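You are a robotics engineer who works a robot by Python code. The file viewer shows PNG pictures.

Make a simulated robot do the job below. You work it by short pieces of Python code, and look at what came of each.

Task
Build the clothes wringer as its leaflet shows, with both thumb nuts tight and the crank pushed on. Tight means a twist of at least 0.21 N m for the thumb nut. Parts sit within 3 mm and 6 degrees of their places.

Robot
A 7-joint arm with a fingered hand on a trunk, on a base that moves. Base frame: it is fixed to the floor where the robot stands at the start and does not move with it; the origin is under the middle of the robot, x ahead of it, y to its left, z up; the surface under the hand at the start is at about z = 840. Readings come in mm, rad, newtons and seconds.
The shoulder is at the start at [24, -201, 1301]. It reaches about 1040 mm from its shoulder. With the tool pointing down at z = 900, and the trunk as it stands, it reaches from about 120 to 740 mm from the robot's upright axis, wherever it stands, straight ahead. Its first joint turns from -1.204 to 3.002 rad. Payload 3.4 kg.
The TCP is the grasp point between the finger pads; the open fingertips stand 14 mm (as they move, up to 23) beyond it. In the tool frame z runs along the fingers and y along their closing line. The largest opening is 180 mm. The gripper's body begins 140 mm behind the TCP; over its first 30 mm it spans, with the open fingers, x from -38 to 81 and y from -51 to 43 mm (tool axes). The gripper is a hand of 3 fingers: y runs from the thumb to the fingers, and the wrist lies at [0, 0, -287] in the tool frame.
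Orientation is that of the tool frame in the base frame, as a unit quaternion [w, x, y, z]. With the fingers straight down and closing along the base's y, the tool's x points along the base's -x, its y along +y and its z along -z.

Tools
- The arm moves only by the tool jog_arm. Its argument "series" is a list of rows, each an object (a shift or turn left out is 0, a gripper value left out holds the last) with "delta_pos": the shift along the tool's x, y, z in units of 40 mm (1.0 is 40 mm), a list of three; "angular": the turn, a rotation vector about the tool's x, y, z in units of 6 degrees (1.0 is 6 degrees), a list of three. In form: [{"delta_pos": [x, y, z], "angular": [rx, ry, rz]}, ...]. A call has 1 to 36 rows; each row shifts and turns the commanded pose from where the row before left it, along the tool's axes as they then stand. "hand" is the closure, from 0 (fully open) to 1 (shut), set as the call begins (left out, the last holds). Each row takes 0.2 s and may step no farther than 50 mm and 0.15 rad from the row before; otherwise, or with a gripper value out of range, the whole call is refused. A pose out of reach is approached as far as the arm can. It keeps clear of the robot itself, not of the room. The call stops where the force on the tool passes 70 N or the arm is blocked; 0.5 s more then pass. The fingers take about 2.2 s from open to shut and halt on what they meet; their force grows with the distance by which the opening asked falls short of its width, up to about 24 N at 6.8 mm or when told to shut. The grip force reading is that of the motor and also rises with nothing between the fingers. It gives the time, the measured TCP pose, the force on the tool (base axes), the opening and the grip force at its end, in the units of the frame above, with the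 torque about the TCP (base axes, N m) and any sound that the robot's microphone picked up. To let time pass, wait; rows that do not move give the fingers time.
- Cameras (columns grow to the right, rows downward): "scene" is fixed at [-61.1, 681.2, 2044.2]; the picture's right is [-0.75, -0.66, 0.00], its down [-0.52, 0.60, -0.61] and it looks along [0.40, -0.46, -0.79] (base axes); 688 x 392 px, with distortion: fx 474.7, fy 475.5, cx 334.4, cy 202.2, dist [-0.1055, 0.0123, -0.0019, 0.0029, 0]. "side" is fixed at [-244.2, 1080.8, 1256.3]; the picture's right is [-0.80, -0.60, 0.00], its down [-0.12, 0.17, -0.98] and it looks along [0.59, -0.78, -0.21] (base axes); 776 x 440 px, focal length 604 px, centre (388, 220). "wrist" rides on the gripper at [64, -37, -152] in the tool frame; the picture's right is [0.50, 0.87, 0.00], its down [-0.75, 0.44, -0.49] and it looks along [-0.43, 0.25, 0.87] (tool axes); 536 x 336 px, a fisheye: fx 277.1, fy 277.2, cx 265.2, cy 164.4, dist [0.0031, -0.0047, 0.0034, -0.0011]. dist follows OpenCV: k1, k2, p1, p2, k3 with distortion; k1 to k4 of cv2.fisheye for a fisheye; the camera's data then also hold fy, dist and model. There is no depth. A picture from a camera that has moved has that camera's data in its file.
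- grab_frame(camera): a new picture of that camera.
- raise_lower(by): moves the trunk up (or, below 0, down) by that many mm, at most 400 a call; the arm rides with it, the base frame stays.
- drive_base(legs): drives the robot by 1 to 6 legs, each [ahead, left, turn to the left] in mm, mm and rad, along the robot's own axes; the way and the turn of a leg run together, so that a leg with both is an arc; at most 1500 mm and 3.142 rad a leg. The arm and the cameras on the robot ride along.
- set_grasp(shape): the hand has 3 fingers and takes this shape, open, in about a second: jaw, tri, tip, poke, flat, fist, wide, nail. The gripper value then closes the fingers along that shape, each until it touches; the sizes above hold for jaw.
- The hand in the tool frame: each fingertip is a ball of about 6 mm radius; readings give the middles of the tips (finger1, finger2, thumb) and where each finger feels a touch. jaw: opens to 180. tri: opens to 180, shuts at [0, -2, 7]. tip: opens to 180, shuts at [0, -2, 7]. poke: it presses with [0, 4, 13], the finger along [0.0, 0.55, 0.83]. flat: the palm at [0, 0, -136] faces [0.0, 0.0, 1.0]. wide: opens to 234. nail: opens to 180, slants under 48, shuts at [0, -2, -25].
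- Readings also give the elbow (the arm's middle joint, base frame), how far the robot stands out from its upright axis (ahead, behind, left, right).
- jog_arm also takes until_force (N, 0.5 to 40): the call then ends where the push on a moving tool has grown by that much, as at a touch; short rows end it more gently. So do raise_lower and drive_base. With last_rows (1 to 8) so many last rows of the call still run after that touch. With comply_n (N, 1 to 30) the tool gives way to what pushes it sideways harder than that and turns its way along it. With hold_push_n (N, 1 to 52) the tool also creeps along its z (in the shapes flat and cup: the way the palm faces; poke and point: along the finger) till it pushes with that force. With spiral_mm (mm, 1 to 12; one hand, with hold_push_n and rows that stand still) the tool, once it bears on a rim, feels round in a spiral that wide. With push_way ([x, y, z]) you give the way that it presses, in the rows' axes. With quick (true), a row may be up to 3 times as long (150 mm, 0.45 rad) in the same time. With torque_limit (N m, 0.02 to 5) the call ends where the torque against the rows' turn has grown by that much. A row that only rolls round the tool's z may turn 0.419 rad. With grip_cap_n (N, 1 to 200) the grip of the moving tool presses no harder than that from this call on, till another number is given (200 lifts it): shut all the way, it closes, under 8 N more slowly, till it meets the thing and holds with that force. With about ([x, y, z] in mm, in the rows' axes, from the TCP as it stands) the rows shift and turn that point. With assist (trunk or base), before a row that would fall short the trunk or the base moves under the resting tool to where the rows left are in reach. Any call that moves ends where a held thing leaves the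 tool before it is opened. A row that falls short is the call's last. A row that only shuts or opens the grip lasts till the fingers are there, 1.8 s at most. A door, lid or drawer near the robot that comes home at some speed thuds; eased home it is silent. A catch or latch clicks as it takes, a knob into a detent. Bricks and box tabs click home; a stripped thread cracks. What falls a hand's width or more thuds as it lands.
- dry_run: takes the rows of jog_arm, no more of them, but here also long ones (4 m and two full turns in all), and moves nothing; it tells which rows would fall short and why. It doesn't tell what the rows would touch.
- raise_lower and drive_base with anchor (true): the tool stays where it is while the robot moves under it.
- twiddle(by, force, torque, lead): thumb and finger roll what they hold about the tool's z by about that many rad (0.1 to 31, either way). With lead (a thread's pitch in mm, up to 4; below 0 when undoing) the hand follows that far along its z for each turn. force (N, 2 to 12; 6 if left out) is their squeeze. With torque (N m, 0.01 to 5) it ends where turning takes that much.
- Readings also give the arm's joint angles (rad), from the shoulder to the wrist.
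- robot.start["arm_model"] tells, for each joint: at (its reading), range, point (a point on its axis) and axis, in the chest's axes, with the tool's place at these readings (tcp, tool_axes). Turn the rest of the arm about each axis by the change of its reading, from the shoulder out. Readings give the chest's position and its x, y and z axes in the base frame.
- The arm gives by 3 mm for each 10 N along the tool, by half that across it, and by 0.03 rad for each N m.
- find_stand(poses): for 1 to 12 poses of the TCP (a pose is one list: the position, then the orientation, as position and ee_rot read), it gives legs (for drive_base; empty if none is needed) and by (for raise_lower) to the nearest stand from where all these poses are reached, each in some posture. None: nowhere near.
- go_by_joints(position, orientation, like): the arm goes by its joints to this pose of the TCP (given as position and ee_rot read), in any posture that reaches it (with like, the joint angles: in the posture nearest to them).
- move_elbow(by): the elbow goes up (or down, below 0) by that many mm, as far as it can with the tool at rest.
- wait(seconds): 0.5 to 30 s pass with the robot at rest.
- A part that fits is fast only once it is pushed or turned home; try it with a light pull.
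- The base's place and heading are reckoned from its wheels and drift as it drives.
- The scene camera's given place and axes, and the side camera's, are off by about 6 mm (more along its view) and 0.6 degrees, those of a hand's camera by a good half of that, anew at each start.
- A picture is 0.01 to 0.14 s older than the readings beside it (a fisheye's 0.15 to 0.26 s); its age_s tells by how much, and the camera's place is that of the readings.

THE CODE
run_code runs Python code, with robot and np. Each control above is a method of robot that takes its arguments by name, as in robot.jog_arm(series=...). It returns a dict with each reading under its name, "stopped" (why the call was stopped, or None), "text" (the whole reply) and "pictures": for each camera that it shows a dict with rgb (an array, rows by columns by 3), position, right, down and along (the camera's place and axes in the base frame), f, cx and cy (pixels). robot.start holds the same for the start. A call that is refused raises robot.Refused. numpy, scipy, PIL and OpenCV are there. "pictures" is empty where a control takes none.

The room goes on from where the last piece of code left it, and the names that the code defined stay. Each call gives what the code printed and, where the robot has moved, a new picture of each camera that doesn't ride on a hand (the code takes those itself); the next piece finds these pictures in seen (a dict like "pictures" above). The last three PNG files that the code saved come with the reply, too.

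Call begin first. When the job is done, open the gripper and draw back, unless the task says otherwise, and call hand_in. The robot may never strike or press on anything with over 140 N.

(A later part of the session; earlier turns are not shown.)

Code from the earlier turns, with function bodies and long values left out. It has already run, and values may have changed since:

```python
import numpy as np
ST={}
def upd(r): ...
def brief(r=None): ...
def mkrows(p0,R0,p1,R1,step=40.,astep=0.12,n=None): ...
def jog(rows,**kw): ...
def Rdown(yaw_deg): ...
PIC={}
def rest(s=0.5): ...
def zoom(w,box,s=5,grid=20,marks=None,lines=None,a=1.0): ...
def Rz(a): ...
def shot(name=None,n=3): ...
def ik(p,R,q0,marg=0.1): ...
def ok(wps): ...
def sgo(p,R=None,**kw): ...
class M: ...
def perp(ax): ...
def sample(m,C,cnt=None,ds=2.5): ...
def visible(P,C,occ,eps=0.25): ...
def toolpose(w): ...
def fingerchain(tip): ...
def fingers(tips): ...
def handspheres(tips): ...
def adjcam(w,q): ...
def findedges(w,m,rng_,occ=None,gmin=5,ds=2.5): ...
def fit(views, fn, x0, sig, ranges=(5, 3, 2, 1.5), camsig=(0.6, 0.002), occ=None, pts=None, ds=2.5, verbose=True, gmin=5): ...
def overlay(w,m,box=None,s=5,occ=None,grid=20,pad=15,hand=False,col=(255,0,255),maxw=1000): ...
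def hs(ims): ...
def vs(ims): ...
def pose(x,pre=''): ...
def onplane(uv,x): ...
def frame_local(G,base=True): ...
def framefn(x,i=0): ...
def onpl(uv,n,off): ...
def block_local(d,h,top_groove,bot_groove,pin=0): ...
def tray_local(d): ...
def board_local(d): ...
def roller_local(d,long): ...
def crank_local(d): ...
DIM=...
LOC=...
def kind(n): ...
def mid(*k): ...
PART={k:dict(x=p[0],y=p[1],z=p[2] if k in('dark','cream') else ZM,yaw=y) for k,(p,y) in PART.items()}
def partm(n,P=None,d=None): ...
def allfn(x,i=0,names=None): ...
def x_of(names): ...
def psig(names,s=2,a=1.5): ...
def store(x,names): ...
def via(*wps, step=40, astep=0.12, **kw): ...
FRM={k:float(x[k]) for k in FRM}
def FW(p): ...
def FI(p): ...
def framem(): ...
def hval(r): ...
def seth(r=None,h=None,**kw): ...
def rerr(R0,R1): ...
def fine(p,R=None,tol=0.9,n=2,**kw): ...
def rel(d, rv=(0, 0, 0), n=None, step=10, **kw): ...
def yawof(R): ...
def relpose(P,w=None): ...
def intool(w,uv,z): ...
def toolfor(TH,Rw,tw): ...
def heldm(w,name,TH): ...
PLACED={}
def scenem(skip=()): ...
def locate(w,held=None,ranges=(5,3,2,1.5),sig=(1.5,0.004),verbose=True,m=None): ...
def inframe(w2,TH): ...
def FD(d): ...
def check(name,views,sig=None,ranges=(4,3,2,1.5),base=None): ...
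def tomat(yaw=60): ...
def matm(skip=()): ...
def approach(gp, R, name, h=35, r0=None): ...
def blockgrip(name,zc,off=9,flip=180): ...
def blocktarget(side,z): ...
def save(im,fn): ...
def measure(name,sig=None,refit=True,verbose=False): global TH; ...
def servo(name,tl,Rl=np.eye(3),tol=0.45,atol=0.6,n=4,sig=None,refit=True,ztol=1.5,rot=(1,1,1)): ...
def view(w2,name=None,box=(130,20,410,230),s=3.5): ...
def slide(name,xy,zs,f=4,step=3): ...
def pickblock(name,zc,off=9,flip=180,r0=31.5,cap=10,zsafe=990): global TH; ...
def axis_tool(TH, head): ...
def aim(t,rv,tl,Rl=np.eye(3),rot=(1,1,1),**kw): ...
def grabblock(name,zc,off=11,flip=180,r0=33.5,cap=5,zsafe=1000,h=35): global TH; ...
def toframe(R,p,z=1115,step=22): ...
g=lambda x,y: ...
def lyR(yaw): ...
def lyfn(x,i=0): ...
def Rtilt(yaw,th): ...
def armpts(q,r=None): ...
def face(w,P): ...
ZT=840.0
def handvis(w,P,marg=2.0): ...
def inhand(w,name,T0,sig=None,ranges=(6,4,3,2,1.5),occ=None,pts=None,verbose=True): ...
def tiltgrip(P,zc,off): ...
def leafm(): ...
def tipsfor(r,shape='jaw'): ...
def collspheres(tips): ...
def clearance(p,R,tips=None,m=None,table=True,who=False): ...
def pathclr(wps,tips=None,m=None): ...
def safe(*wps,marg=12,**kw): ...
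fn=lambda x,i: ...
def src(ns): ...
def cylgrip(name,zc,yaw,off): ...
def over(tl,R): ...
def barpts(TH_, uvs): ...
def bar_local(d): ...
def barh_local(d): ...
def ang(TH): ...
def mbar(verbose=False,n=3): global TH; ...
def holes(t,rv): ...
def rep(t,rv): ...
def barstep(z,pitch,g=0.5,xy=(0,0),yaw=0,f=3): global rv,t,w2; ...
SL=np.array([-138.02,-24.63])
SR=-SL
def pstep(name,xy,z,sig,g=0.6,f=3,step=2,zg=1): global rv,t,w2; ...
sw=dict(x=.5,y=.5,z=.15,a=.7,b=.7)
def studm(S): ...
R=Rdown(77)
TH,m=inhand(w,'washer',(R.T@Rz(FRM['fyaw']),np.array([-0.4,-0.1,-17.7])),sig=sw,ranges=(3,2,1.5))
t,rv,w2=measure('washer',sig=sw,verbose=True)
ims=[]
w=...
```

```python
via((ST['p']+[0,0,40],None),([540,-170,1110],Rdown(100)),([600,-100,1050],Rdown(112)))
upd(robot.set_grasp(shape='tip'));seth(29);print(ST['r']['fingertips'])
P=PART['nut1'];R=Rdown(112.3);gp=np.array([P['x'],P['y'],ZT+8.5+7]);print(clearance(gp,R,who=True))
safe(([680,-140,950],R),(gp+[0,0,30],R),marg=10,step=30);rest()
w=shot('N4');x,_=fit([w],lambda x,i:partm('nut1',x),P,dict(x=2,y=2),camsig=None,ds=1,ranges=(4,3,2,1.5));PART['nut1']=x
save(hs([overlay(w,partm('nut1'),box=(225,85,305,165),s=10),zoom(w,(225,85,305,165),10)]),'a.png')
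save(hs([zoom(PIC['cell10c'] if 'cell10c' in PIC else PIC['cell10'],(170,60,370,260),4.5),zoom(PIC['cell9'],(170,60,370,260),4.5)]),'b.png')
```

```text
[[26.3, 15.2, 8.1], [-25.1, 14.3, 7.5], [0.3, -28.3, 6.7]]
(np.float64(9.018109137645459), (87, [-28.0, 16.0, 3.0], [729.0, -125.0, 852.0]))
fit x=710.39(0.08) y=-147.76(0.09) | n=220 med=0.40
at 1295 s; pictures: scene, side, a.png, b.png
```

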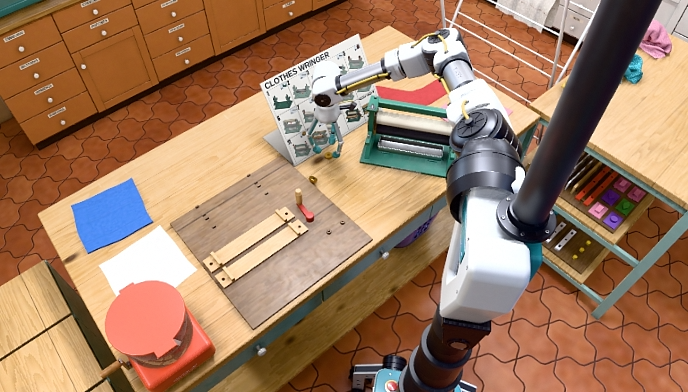

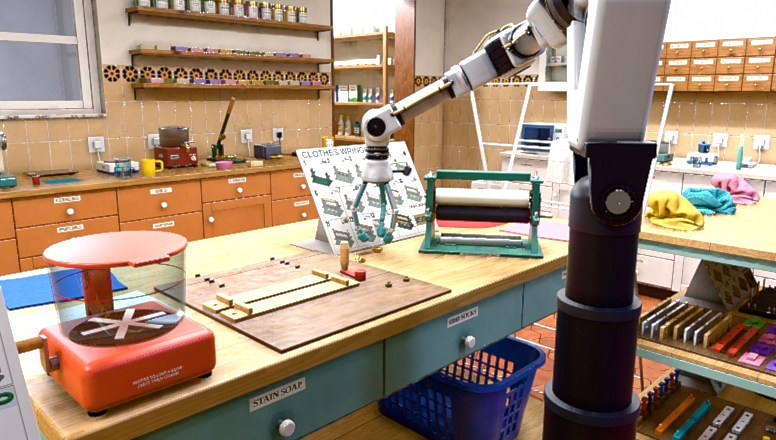

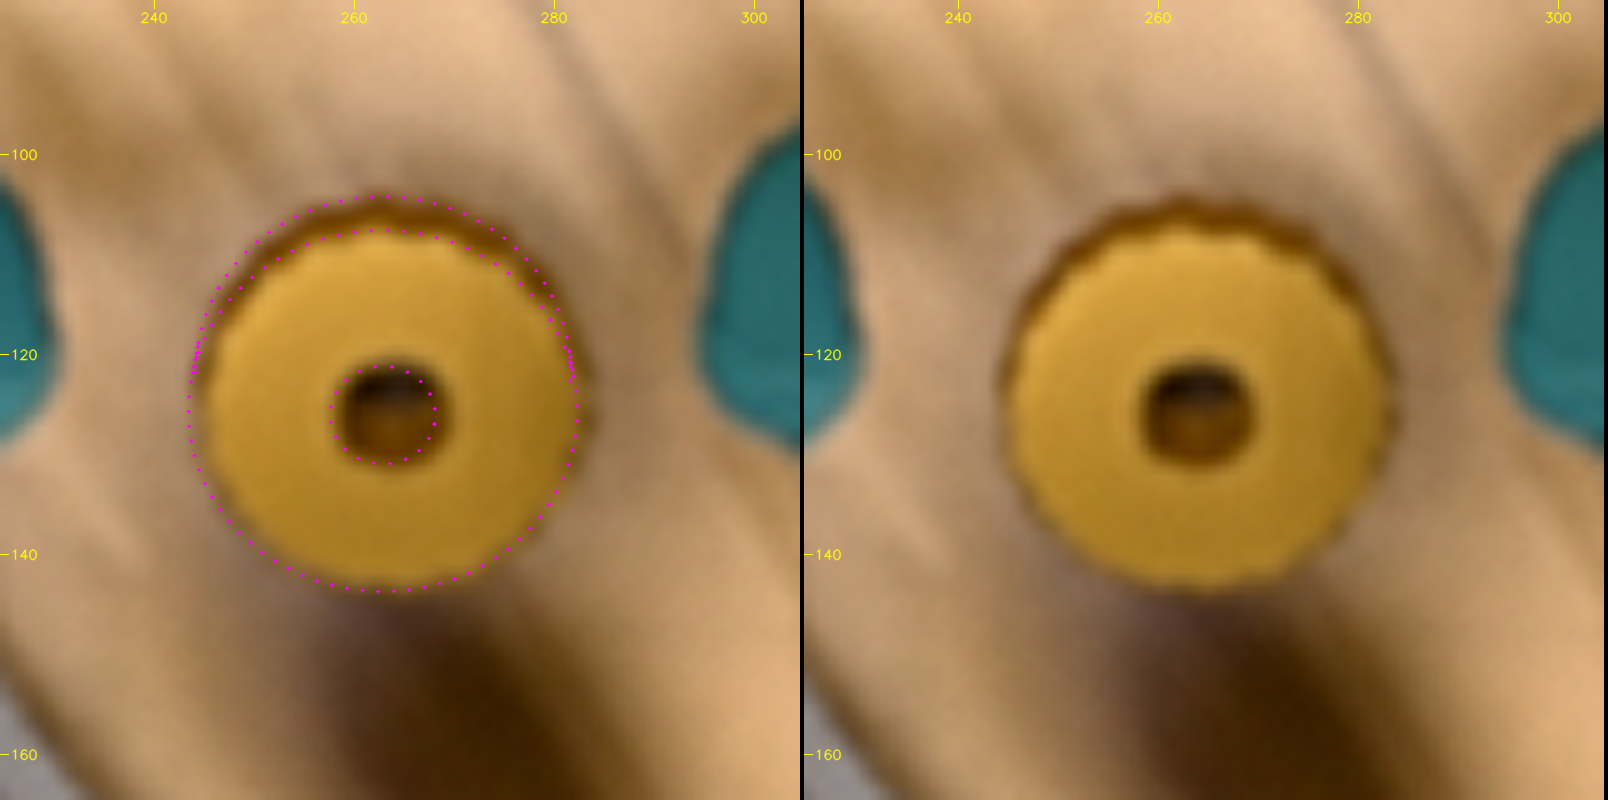

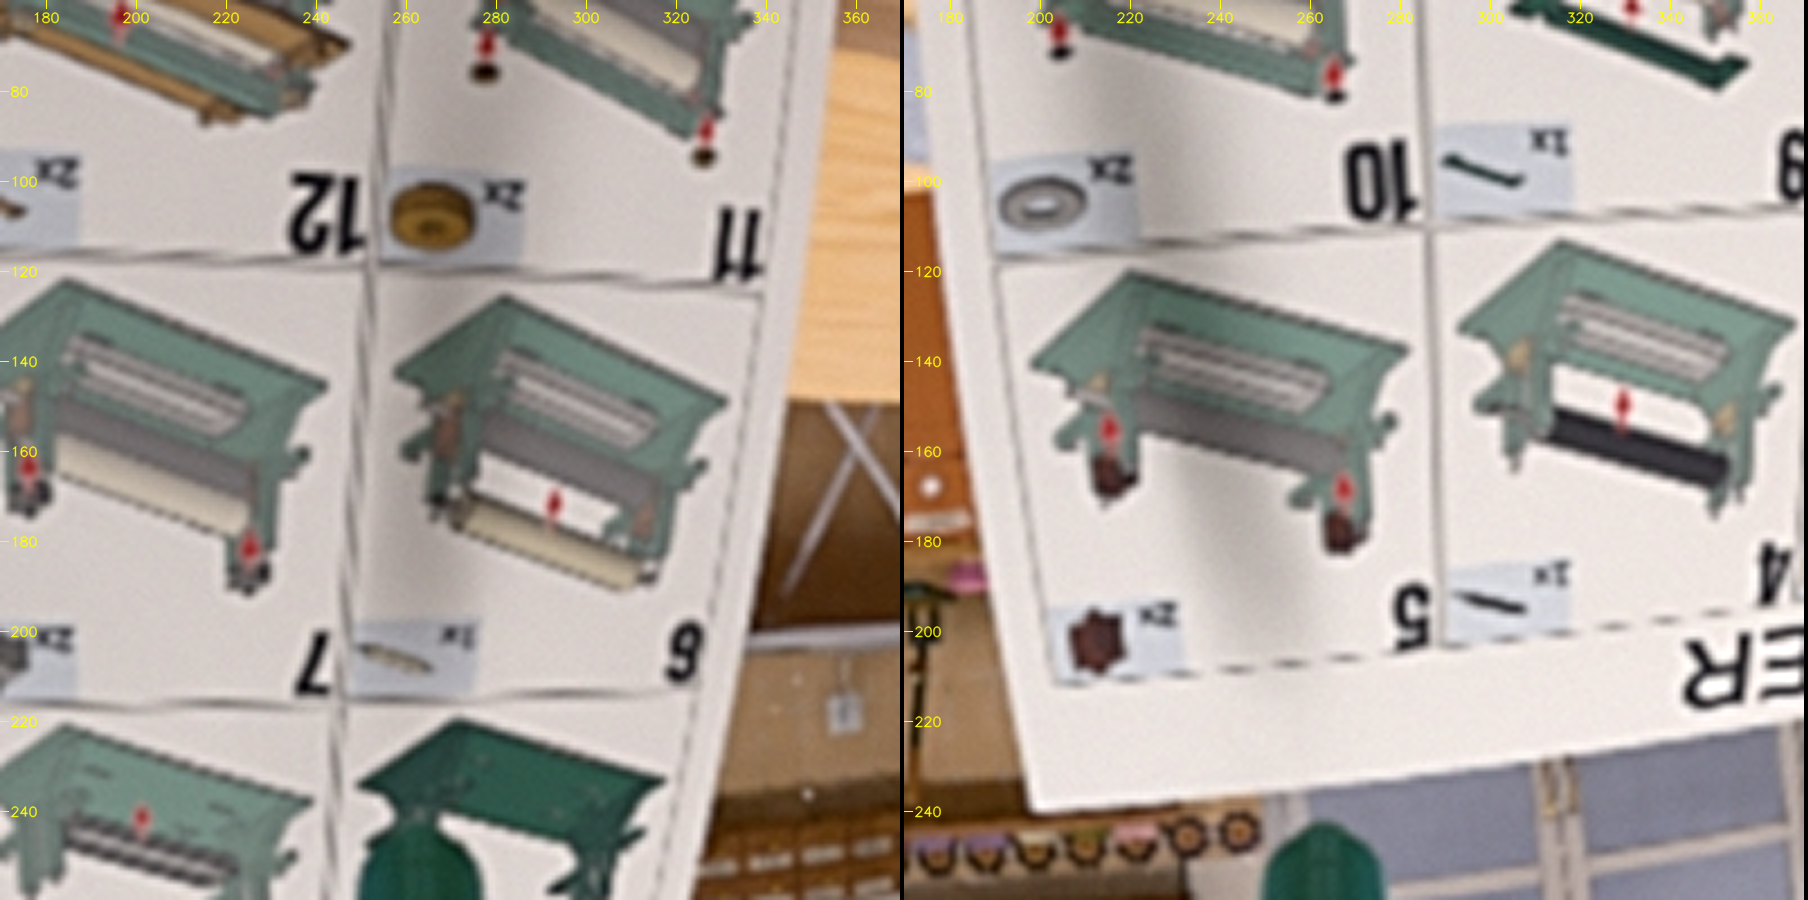

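```python
P=PART['nut1'];seth(9)
def probe(xy,z0):
    fine([xy[0],xy[1],z0],R);r=rel([0,0,-14],step=1.2,until_force=2.5);rest(0.7);z=ST['p'][2];F=ST['r']['mean force'][2];tc=ST['r'].get('touch');print('z',z,'F',F,tc);rel([0,0,10],step=5);return z
z1=probe([P['x'],P['y']],872);
fine([P['x']-35,P['y']+5,882],R)
z0=probe([P['x']-35,P['y']+5],860);print(z1-z0)
rel([0,0,25]);seth(28)
```

```text
z 867.0 F 0.29 None
z 855.3 F 0.19 None
11.700000000000045
at 1313 s; pictures: scene, side
```

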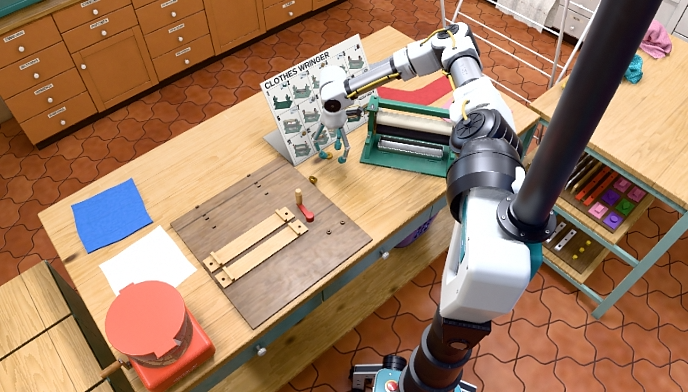

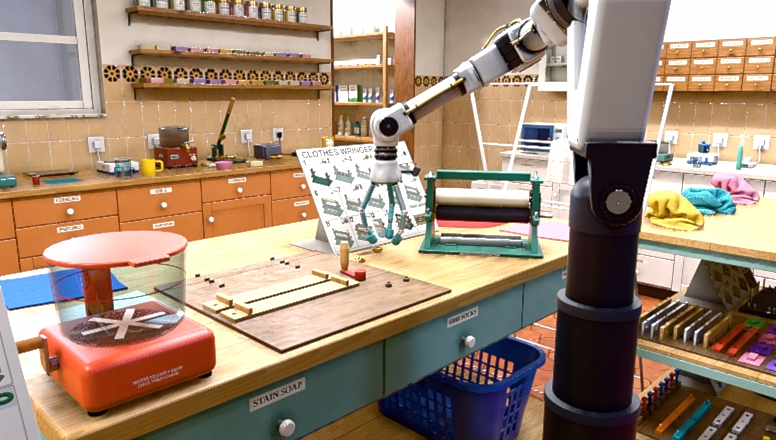

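```python
DIM.update(nh=12.0,nt=7.8,ni=4.2,nr=14.0)
LOC['nut']=lambda d:M().cyl((0,0,d['nh']-d['nt']),(0,0,d['nh']),d['nr']).circ((0,0,d['nh']),(0,0,1),d['ni'])
LOC['nuth']=lambda d:M().ocyl((0,0,d['nh']-d['nt']),(0,0,d['nh']-0.3),d['nr']-0.5).circ((0,0,d['nh']),(0,0,1),d['nr']-0.3).circ((0,0,d['nh']),(0,0,1),d['ni'])
seth(26.5)
fine([P['x'],P['y'],880],R);w=shot('N5');T0=relpose(P,w);T1,m=inhand(w,'nuth',T0,sig=dict(x=2,y=2,z=.5),ranges=(3,2,1.5));print(T0[1],T1[1])
r=rel(ST['R']@[T1[1][0],T1[1][1]-1,0]+[0,0,856.2-ST['p'][2]],step=6,until_force=3);rest();brief()
w=shot('N6');T1,m=inhand(w,'nuth',(T1[0],np.array([0,1,ST['p'][2]-ZT])),sig=dict(x=2,y=2,z=.5),ranges=(3,2,1.5));print(T1[1]);im0=overlay(w,m,box=(220,105,310,195),s=9)
r=jog([{}]*10,hand=1.0,grip_cap_n=5);brief();print(r['fingertips'],r.get('touch'))
rel([0,0,4],step=4);rest(2)
sn=dict(x=.7,y=.7,z=.2,a=1,b=1)
w=shot('g');TH,m=inhand(w,'nuth',T1,sig=dict(x=2,y=2,z=.3,a=1,b=1),ranges=(4,3,2,1.5));print(TH[1],ST['r']['fingertips'],ST['r'].get('touch'),ST['r']['mean force'])
save(hs([im0,overlay(w,m,box=(220,105,310,195),s=9)]),'a.png')
```

```text
fit x=0.98(0.20) y=0.01(0.16) z=0.11(0.47) | n=72 med=0.27
[ 0.07  0.42 39.75] [ 1.05  0.44 39.86]
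t=1319.3 p=[710.1, -149.0, 856.6] z=[-0.    0.01 -1.  ] y=[-0.38  0.93  0.01] F=[-0.7, -0.5, -0.2] T=[0.01, 0.02, 0.0] w=41.5 ff=0.0 {'mean force': [0.17, 0.1, 0.33]}
fit x=0.30(0.23) y=0.91(0.16) z=0.00(0.46) | n=72 med=0.27
[ 0.3   1.91 16.7 ]
t=1323.0 p=[709.8, -148.8, 856.5] z=[-0.    0.01 -1.  ] y=[-0.38  0.93  0.01] F=[-0.2, 0.3, 0.6] T=[-0.02, -0.02, -0.01] w=25.1 ff=4.9 {'mean force': [0.04, -0.02, -0.08], 'touch': [[12.7, 6.8, 6.6], [-10.6, 6.8, 6.5], [0.5, -12.6, 7.9]], "joints allow a turn about the tool's z of": [4.363, -1.571]}
[[16.5, 9.3, 6.8], [-15.2, 9.0, 6.7], [-0.5, -18.3, 5.8]] [[12.7, 6.8, 6.6], [-10.6, 6.8, 6.5], [0.5, -12.6, 7.9]]
fit x=-0.89(0.27) y=-0.49(0.25) z=-0.01(0.30) a=-0.10(0.94) b=0.08(0.90) | n=47 med=0.29
[-0.59  1.43 16.69] [[16.5, 9.3, 6.8], [-15.3, 8.0, 6.7], [-0.4, -18.0, 6.9]] [[11.7, 7.2, 6.7], [-10.9, 6.5, 6.7], [1.3, -13.9, 7.0]] [0.02, 0.09, -0.53]
at 1326 s; pictures: scene, side, a.png
```

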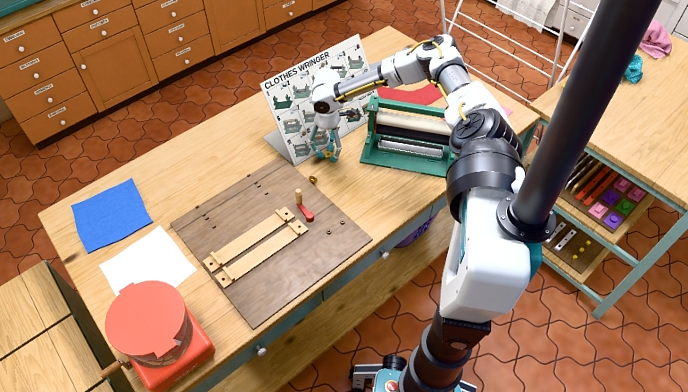

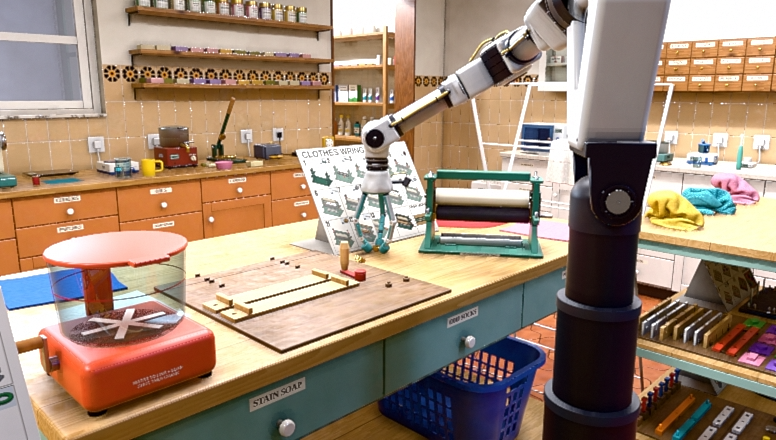

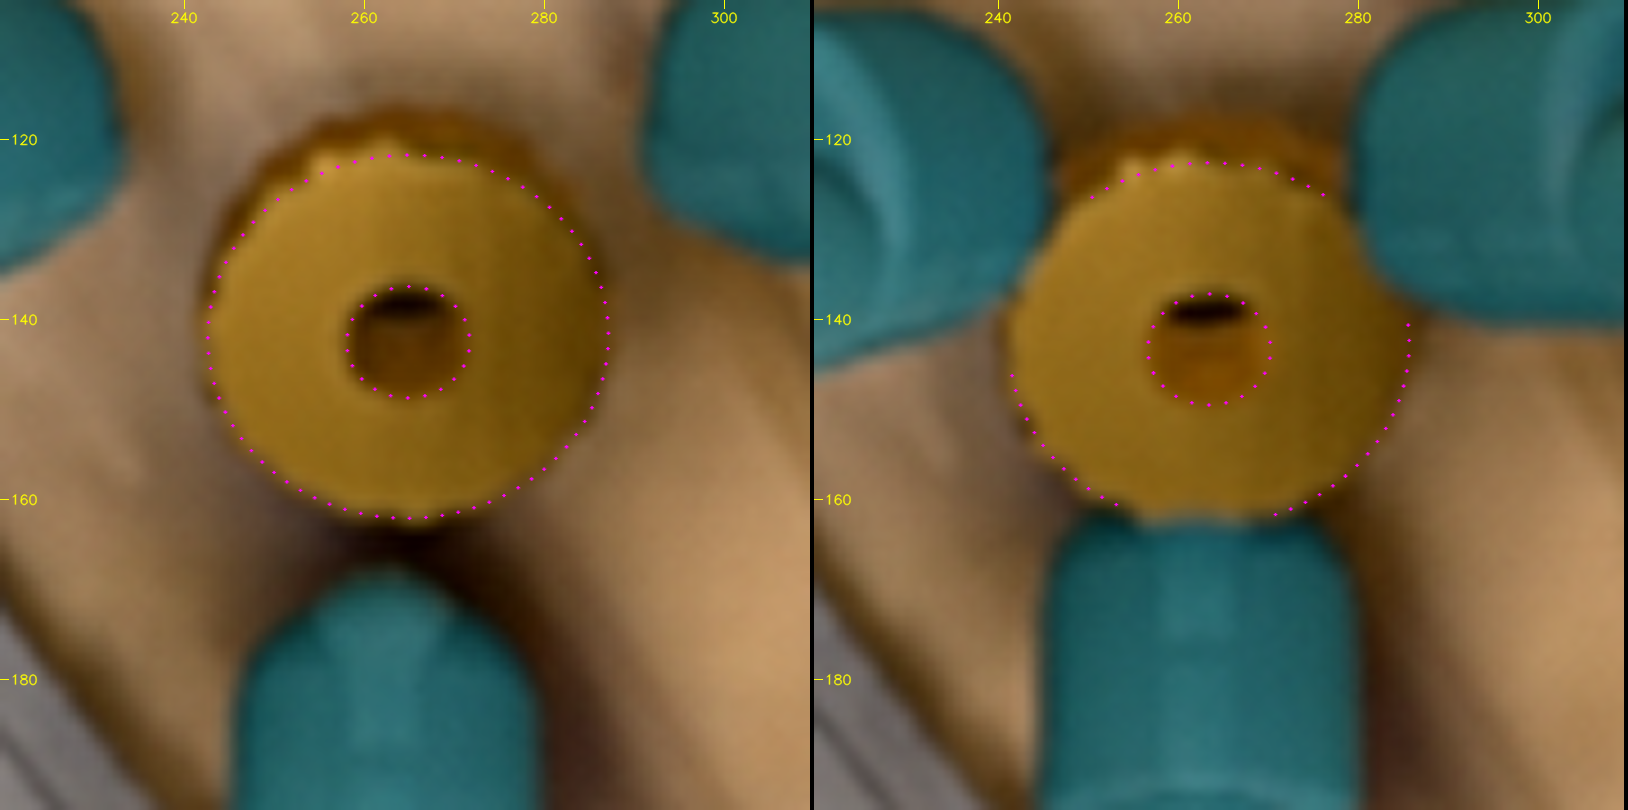

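```python
R=Rdown(137);TH=(R.T@Rz(FRM['fyaw']),np.array([-0.6,1.4,16.5]))
sn=dict(x=.6,y=.6,z=.15,a=.4,b=.4)
safe((ST['p']+[-5,0,40],None),([640,-140,1020],Rdown(125)),([620,-190,1100],R),(over([*SL,1082],R),R),step=18,astep=0.06,marg=8)
rest();brief();t,rv,w2=measure('nuth',sig=sn,verbose=True);print(t,rv,TH[1]);im0=view(w2,'nuth',box=(190,60,350,200),s=5.5)
r=aim(t,rv,[*SL,1063],rot=(0,0,0),step=4,until_force=3);t,rv,w2=measure('nuth',sig=sn)
for i in range(4):
    pstep('nuth',SL,1055.5,sn)
    if np.abs(t[:2]-SL).max()<0.4: break
save(hs([im0,overlay(w2,heldm(w2,'nuth',TH)+studm(SL),box=(230,105,300,175),s=11)]),'a.png')
```

```text
t=1331.8 p=[619.5, -264.4, 1099.9] z=[ 0.01 -0.   -1.  ] y=[-0.73  0.68 -0.01] F=[-0.7, 0.2, -0.6] T=[-0.03, 0.0, -0.04] w=25.0 ff=5.3 {'mean force': [-0.23, -0.15, -0.2], 'touch': [[11.6, 7.1, 6.5], [-10.2, 6.6, 6.8], [1.8, -14.3, 7.3]]}
fit x=0.16(0.17) y=-0.27(0.15) z=-0.00(0.15) a=-0.04(0.39) b=-0.03(0.39) | n=48 med=0.30
fit  | n=648 med=0.33
[-137.02  -25.59 1079.72] [0.14 0.23 0.18] [-0.44  1.13 16.5 ]
err [-0.63  0.16] z 1056.07 kin z 1057.38 rv [0.19 0.29 0.2 ] TH [-0.21  1.36 16.49] F [0.31, -0.09, -0.48] ff 5.1 
err [ 0.37 -2.05] z 1058.23 kin z 1058.29 rv [0.84 0.35 0.2 ] TH [-0.44  1.32 16.48] F [-0.17, -0.05, -0.44] ff 5.1 
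err [-0.68  0.89] z 1052.23 kin z 1054.10 rv [0.18 0.31 0.31] TH [-0.41  1.29 16.47] F [0.22, 0.08, -0.82] ff 5.3 
err [0.21 0.35] z 1055.86 kin z 1057.80 rv [0.19 0.38 0.28] TH [-0.4   1.41 16.46] F [0.26, -0.1, -0.65] ff 4.6
at 1341 s; pictures: scene, side, a.png
```

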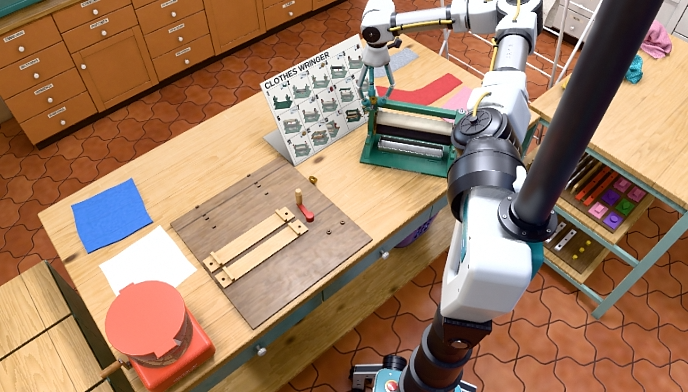

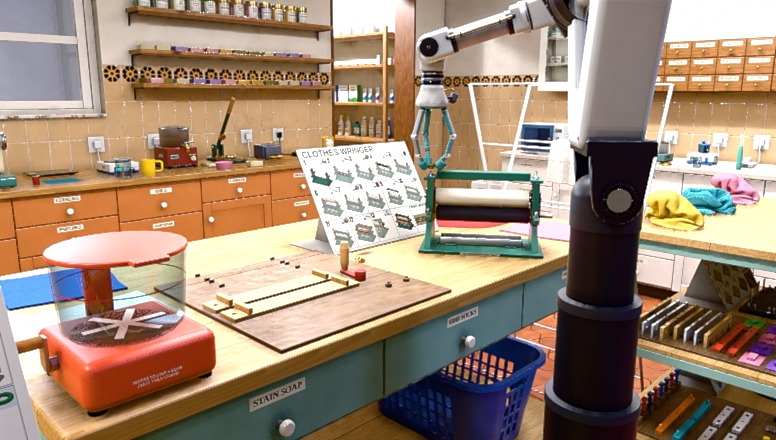

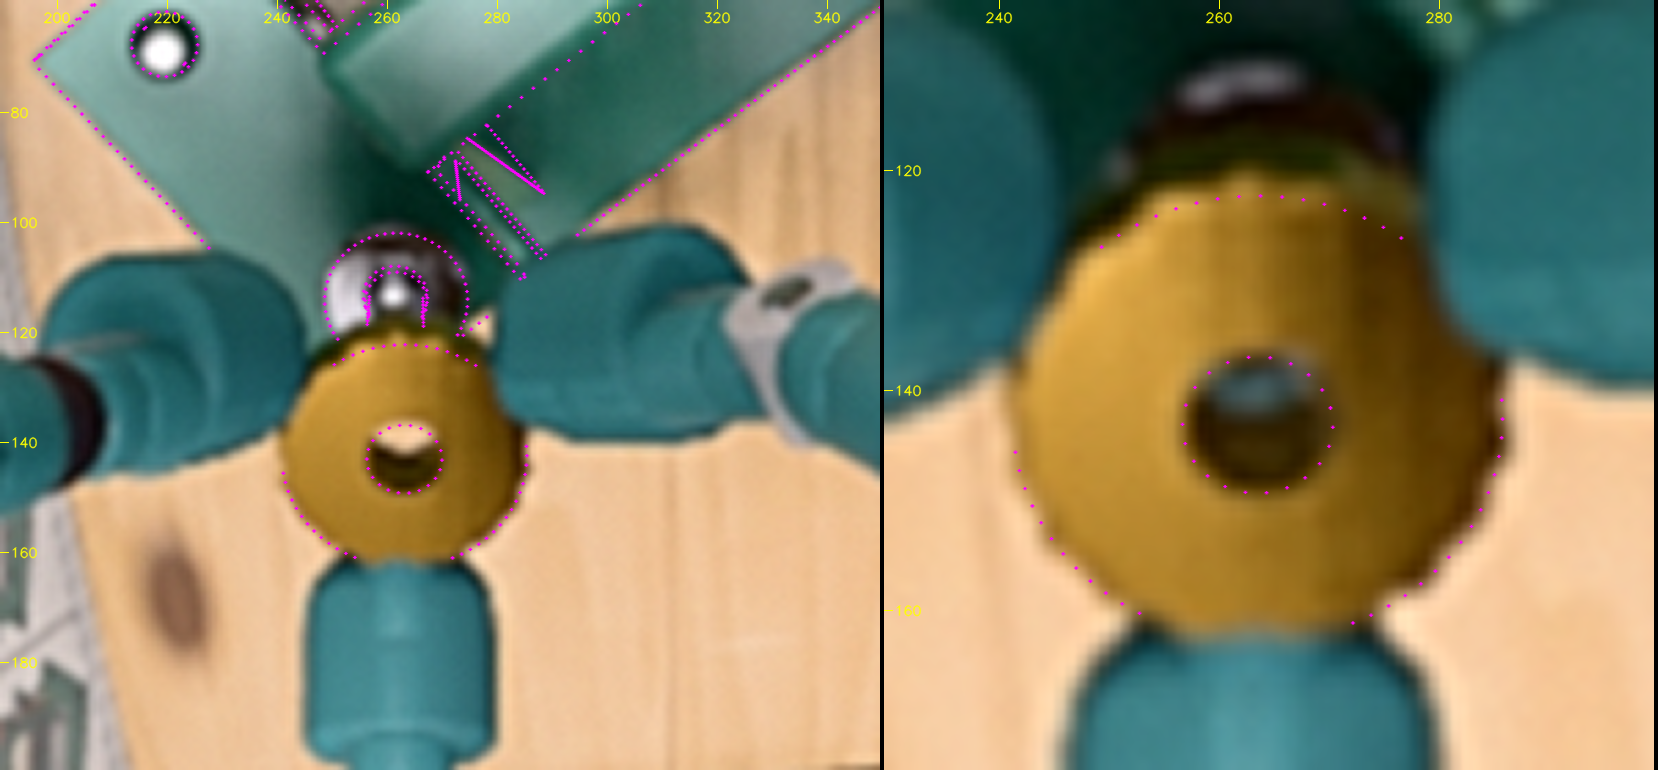

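```python
ims=[]
for i in range(8):
    e=SL-t[:2]
    if np.abs(e).max()>1.5: e=e*0
    r=rel(FD([*(e*0.5),-1.5]),step=1.5,until_force=3);s=r['stopped'];t,rv,w2=measure('nuth',sig=sn)
    print('err',t[:2]-SL,'z %.2f'%t[2],'kin z %.2f'%(FI(ST['p']+ST['R']@TH[1])[2]),'TH',TH[1],'F',ST['r']['mean force'],ST['r']['wrist_torque'],'STOP' if s else '')
    ims.append(zoom(w2,(250,128,278,158),8))
    if s or ST['r']['mean force'][2]>0.8: break
save(hs(ims),'a.png');print(ST['r']['text'])
```

```text
err [-0.34 -0.19] z 1054.74 kin z 1057.62 TH [-0.44  1.39 16.45] F [0.1, -0.23, -0.27] [-0.04, 0.0, -0.03] 
err [-0.05 -0.43] z 1052.77 kin z 1054.23 TH [-0.53  1.4  16.44] F [0.07, 0.26, -0.52] [0.0, 0.02, 0.01] 
err [0.18 0.41] z 1051.14 kin z 1054.73 TH [-0.5   1.42 16.43] F [0.07, 0.17, -0.99] [0.01, -0.01, 0.01] 
err [-0.13  0.26] z 1050.43 kin z 1052.84 TH [-0.51  1.41 16.43] F [-0.18, -0.32, -0.3] [0.0, -0.02, -0.01] 
err [-0.08 -0.16] z 1049.33 kin z 1051.45 TH [-0.56  1.43 16.42] F [0.03, -0.31, -0.3] [-0.04, 0.0, 0.03] 
err [-0.05 -0.84] z 1047.97 kin z 1049.36 TH [-0.7   1.57 16.4 ] F [0.53, 0.74, 1.32] [0.01, 0.02, -0.01] 
clock: 1348.3
position: [621.0, -264.8, 1066.2]
ee_rot: [0.002, -0.401, 0.916, -0.002]
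contact_force: [0.6, 0.2, 1.9]
mean force: [0.53, 0.74, 1.32]
wrist_torque: [0.01, 0.02, -0.01]
width: 24.9
finger_force: 4.2
shape: tip
fingertips: [[16.5, 9.3, 6.8], [-15.1, 9.1, 7.2], [-0.4, -18.0, 6.9]]
touch: [[11.7, 7.4, 6.7], [-11.1, 7.2, 6.7], [1.2, -13.0, 7.2]]
joint angles: [0.977, 1.868, -1.292, 1.806, 1.658, -1.246, -1.92]
elbow: [265.1, -321.4, 1465.8]
trunk travel left (down, up): [-518.0, 24.0]
robot x, y, heading: [15.4, 199.0, 0.52]
stands out: [343.0, 289.0, 251.0, 779.0]
chest position: [21.4, 191.2, 1414.1]
chest axes: [[0.8657, 0.5005, -0.0012], [-0.5005, 0.8657, 0.0067], [0.0044, -0.0052, 1.0]]
at 1348 s; pictures: scene, side, a.png
```

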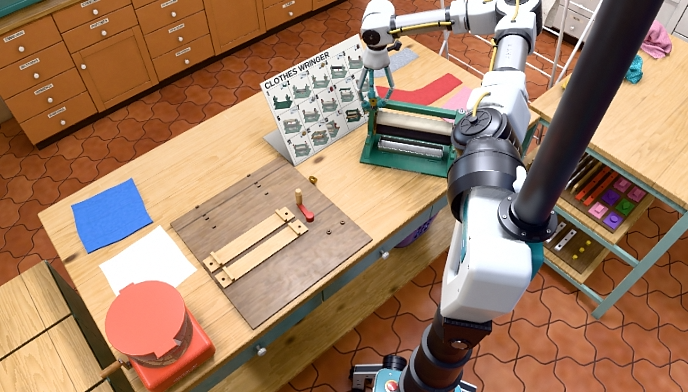

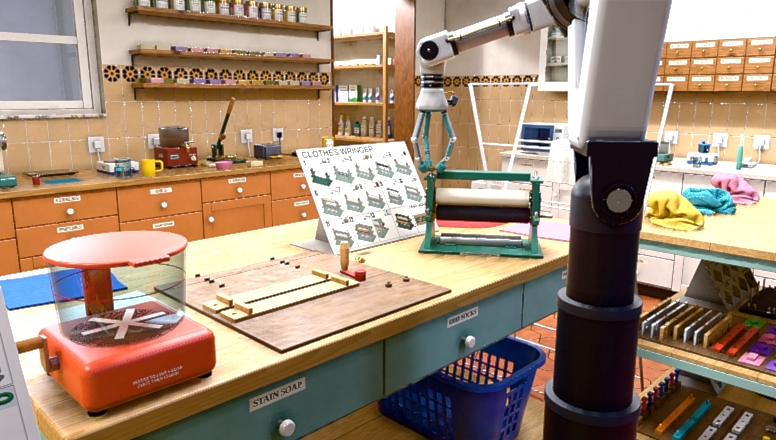

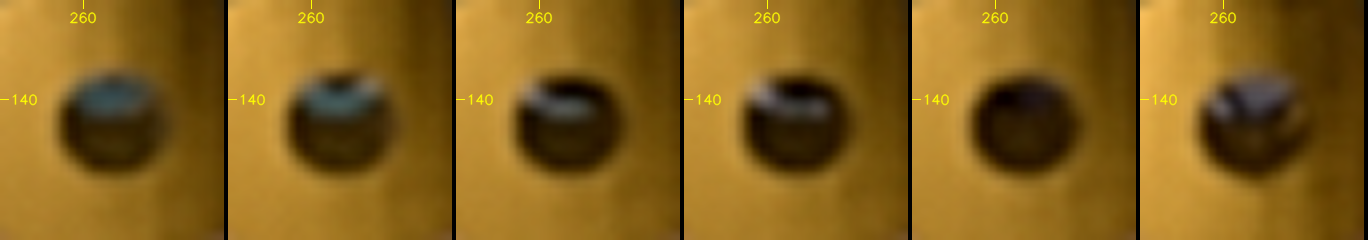

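```python
def st(tag=''):
    r=ST['r'];print(tag,'z %.1f'%FI(ST['p'])[2],'xy',(FI(ST['p'])[:2]).round(1),'yaw %.1f'%yawof(ST['R']),'F',r['contact_force'],r.get('mean force'),'T',r['wrist_torque'],'w',r['width'],'ff',r['finger_force'],r['stopped'] or '',r.get('sound',''))
r=jog([{}]*8,hold_push_n=3);st('push')
t,rv,w2=measure('nuth',sig=sn);print(t,TH[1]);ims=[zoom(w2,(230,105,300,175),7)]
print(r['text'])
```

```text
push z 1062.0 xy [-137.3  -24. ] yaw 137.3 F [0.7, 1.8, -0.3] [0.27, 0.73, 0.01] T [-0.02, -0.01, 0.01] w 25.2 ff 5.0  
[-138.17  -25.72 1042.66] [-1.04  1.99 16.38]
clock: 1350.2
position: [620.4, -265.2, 1062.4]
ee_rot: [0.001, -0.401, 0.916, -0.001]
contact_force: [0.7, 1.8, -0.3]
mean force: [0.27, 0.73, 0.01]
wrist_torque: [-0.02, -0.01, 0.01]
width: 25.2
finger_force: 5.0
shape: tip
fingertips: [[16.5, 9.3, 6.8], [-15.1, 9.1, 7.2], [0.1, -17.3, 6.1]]
touch: [[11.9, 7.0, 7.1], [-11.1, 8.0, 7.2], [1.1, -13.1, 5.2]]
joint angles: [0.972, 1.862, -1.299, 1.803, 1.655, -1.234, -1.92]
elbow: [270.0, -324.5, 1467.0]
joints allow a turn about the tool's z of: [4.887, -1.047]
trunk travel left (down, up): [-518.0, 24.0]
robot x, y, heading: [15.4, 199.0, 0.52]
stands out: [343.0, 289.0, 251.0, 780.0]
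chest position: [21.7, 191.1, 1414.0]
chest axes: [[0.8657, 0.5005, -0.0014], [-0.5005, 0.8657, 0.0068], [0.0046, -0.0052, 1.0]]
at 1351 s; pictures: scene, side
```

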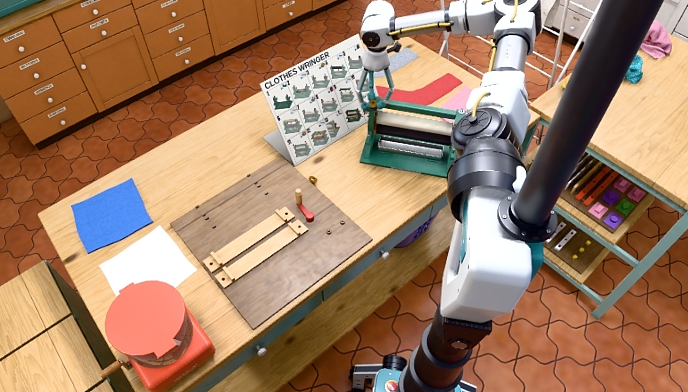

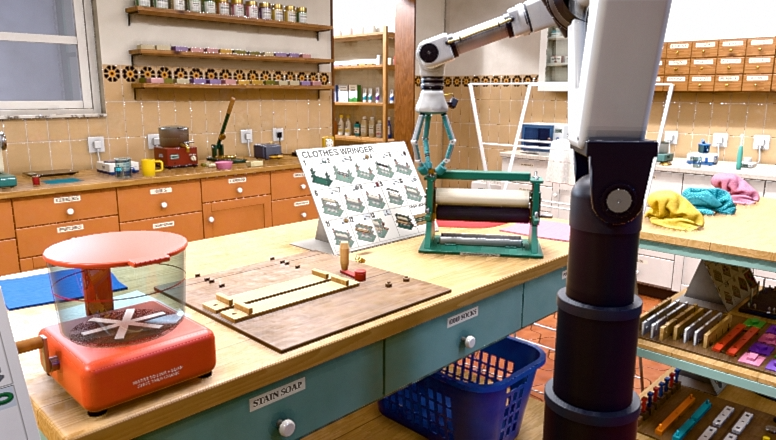

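```python
rel([0.15,0.4,0]);rest();st('shift')
for i in range(3):
    r=jog([{}]*6,hold_push_n=3);st('push')
    if r['mean force'][2]>2: break
t,rv,w2=measure('nuth',sig=sn);print(t,TH[1],ST['r']['touch']);save(hs([zoom(w2,(230,105,300,175),10),view(w2,'nuth',box=(190,60,350,200),s=5)]),'a.png')
```

```text
shift z 1060.3 xy [-138.4  -23.7] yaw 137.3 F [0.1, 0.1, -0.6] [0.09, 0.06, -0.23] T [-0.01, -0.02, 0.01] w 25.2 ff 5.0  
push z 1059.8 xy [-137.3  -24.3] yaw 137.3 F [0.2, 1.3, 2.8] [0.24, 0.67, 0.98] T [0.01, 0.03, -0.01] w 24.8 ff 4.7  
push z 1059.7 xy [-137.4  -24.3] yaw 137.3 F [0.2, 2.0, 3.4] [0.45, 1.34, 2.71] T [0.03, 0.0, -0.01] w 25.1 ff 5.2  
[-138.96  -26.37 1039.98] [-1.35  2.14 16.36] [[12.0, 6.8, 7.0], [-10.6, 7.8, 7.0], [1.3, -13.2, 6.0]]
at 1355 s; pictures: scene, side, a.png
```

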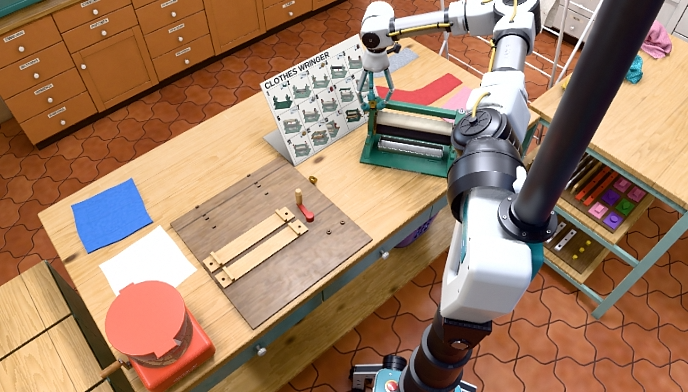

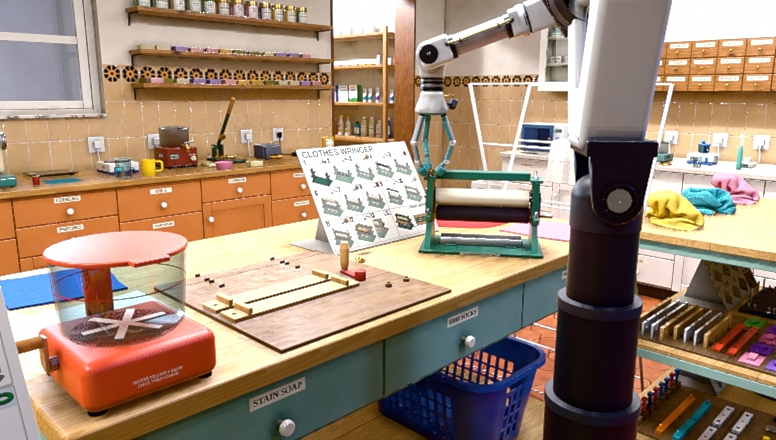

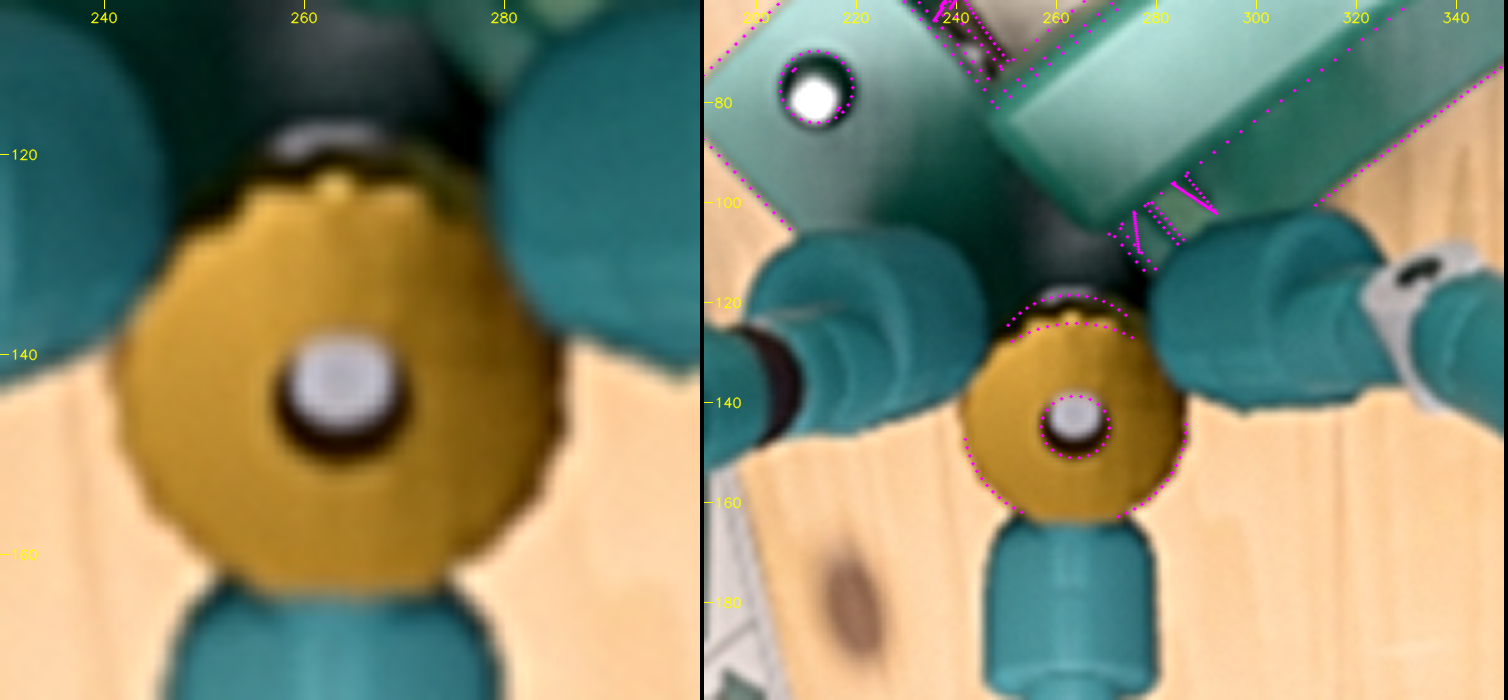

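```python
def turnrows(deg,n): return [{'angular':[0,0,deg/n/6.]}]*n
def stroke(deg=54,n=5,push=3,tl=0.15):
    return jog(turnrows(deg,n),hold_push_n=push,torque_limit=tl)
def back(deg=54,r=22.5,cap=6):
    jog([{}]*2,hand=hval(r));rr=jog(turnrows(-deg,4),until_force=4)
    if rr['stopped']: st('back');raise Exception('touch')
    return jog([{}]*5,hand=1.0,grip_cap_n=cap)
r=stroke(28,4);st('turn');print(r['text'].split('\n')[0],r['touch'])
w=shot('T1');ims=[zoom(w,(230,105,300,175),8)]
jog([{}]*2,hand=hval(22.5));rest();st('open');w=shot('T2');ims.append(zoom(w,(230,105,300,175),8));print(ST['r']['fingertips'],ST['r'].get('touch'))
save(hs(ims),'a.png')
```

```text
turn z 1058.0 xy [-136.9  -23.9] yaw 109.2 F [-2.9, 0.5, 2.8] None T [0.02, 0.01, 0.03] w 24.4 ff 5.1  
clock: 1356.7 [[12.5, 6.2, 6.1], [-11.2, 8.2, 6.9], [-0.6, -12.7, 5.9]]
open z 1058.2 xy [-138.6  -23. ] yaw 109.1 F [0.5, 0.2, 1.2] [-0.16, 0.24, -0.14] T [-0.02, 0.0, 0.02] w 33.2 ff 0.1  
[[20.1, 10.6, 6.9], [-18.9, 11.4, 6.7], [-0.1, -23.2, 6.8]] None
at 1360 s; pictures: scene, side, a.png
```

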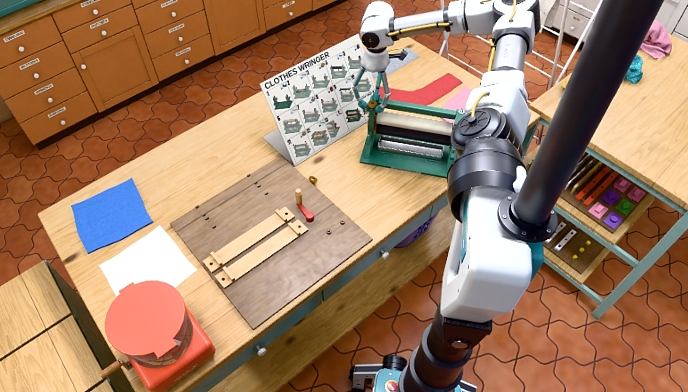

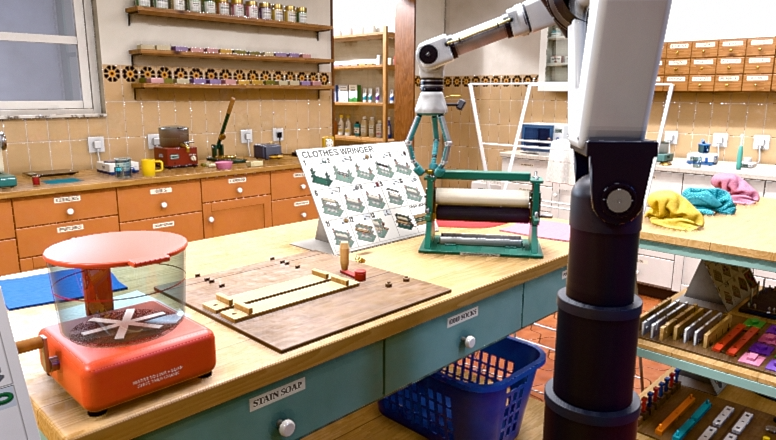

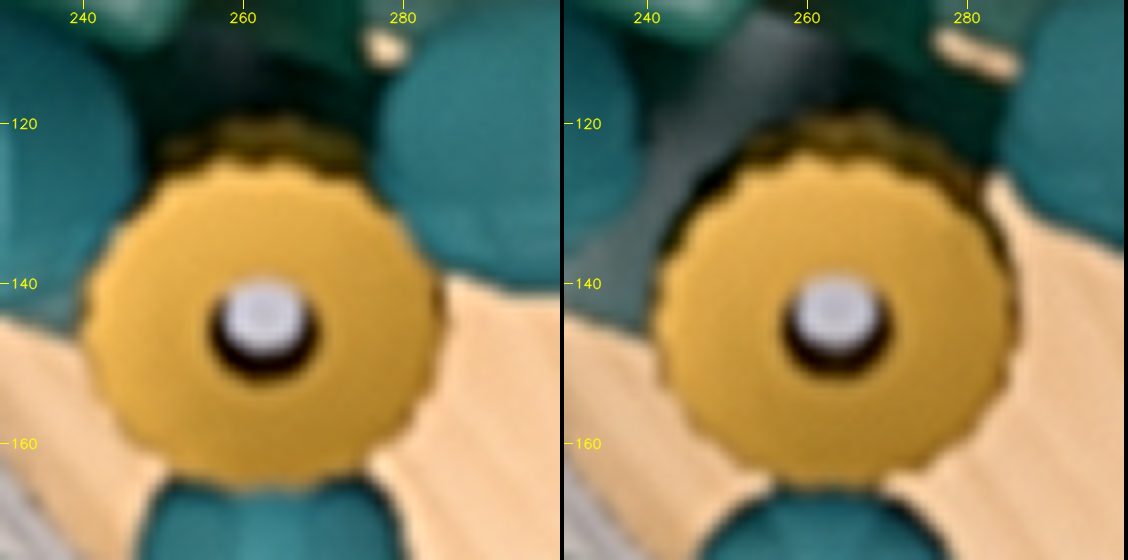

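```python
NS=dict(x=-0.5,y=1.2,dz=3.3)
def nutlook(show=False,bias=1.6):
    # stud axis in the tool frame and the nut top's height over the stud's top
    w=shot('last');p,Rt=toolpose(w);zs=FI(ST['p'])[2]-bias-1052.
    def fn(x,i):
        c=p+Rt@[x['x'],x['y'],zs];up=np.array([0,0,1.]);m=M().circ(c,up,x['rs']).circ(c+up*x['dz'],up,13.7)
        if x['dz']>-0.5: m.circ(c+up*x['dz'],up,4.2)
        return m
    x,_=fit([w],fn,dict(NS,rs=3.2),dict(x=1.5,y=1.5,dz=2,rs=.15),camsig=None,ds=0.8,ranges=(2.5,1.5,1.2),verbose=False)
    for k in NS: NS[k]=float(x[k])
    return w,fn(x,0),zs
def cycle(k,span=52,dz=0.45,cap=6,tl=0.15,yaw0=163,ims=None):
    # open, go back to the start yaw at the right height, grip and turn
    jog([{}]*2,hand=hval(22.5))
    ztop=1052+NS['dz'];zt=ztop-3.3+7+1.6+FRM['fz']
    d=ST['R']@np.array([np.clip(0.5*(NS['x']+0.6),-.7,.7),np.clip(0.5*(NS['y']-1.2),-.7,.7),0]);d[2]=np.clip(zt-ST['p'][2],-1.2,1.5)
    rr=jog(mkrows(ST['p'],ST['R'],ST['p']+d,Rdown(yaw0),40,0.14),until_force=5)
    if rr['stopped']: st('back');raise Exception('touch')
    jog([{}]*5,hand=1.0,grip_cap_n=cap)
    n=5;r=jog([{'angular':[0,0,span/n/6.],'delta_pos':[0,0,dz/n/40]}]*n,torque_limit=tl);s=r['stopped'];Tz=r['wrist_torque'][2];F=r['contact_force'];y=yawof(ST['R']);snd=r.get('sound','')
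    if s: st('stop');return s
    jog([{}]*2,hand=hval(22.5));w,m,zs=nutlook()
    print(k,'dz %.2f'%NS['dz'],'xy %.1f %.1f'%(NS['x'],NS['y']),'z %.1f'%FI(ST['p'])[2],'yaw %.0f'%y,'Tz',Tz,'F',F,snd)
    if ims is not None: ims.append(overlay(w,m,box=(238,118,290,172),s=6,grid=0))
w,m,zs=nutlook();print(NS,zs);ims=[overlay(w,m,box=(238,118,290,172),s=6,grid=0)]
for k in range(5):
    if cycle(k,ims=ims): break
save(hs(ims),'a.png')
```

```text
{'x': -0.5402417973347248, 'y': 1.6127554858752222, 'dz': 3.3567674087662707} 4.571031252948387
0 dz 3.29 xy 0.1 1.4 z 1058.6 yaw 111 Tz 0.04 F [-2.3, -0.6, 0.9] 
1 dz 3.18 xy -0.8 0.8 z 1059.3 yaw 111 Tz 0.01 F [1.6, -0.7, 0.2] 
2 dz 3.15 xy -1.0 0.8 z 1060.0 yaw 111 Tz 0.08 F [-0.1, 0.0, 1.6] 
3 dz 2.77 xy -0.6 1.0 z 1059.3 yaw 111 Tz 0.02 F [-0.6, 0.5, -0.5] 
4 dz 2.44 xy -0.4 1.1 z 1059.5 yaw 111 Tz 0.03 F [-0.7, 2.5, 0.7]
at 1399 s; pictures: scene, side, a.png
```

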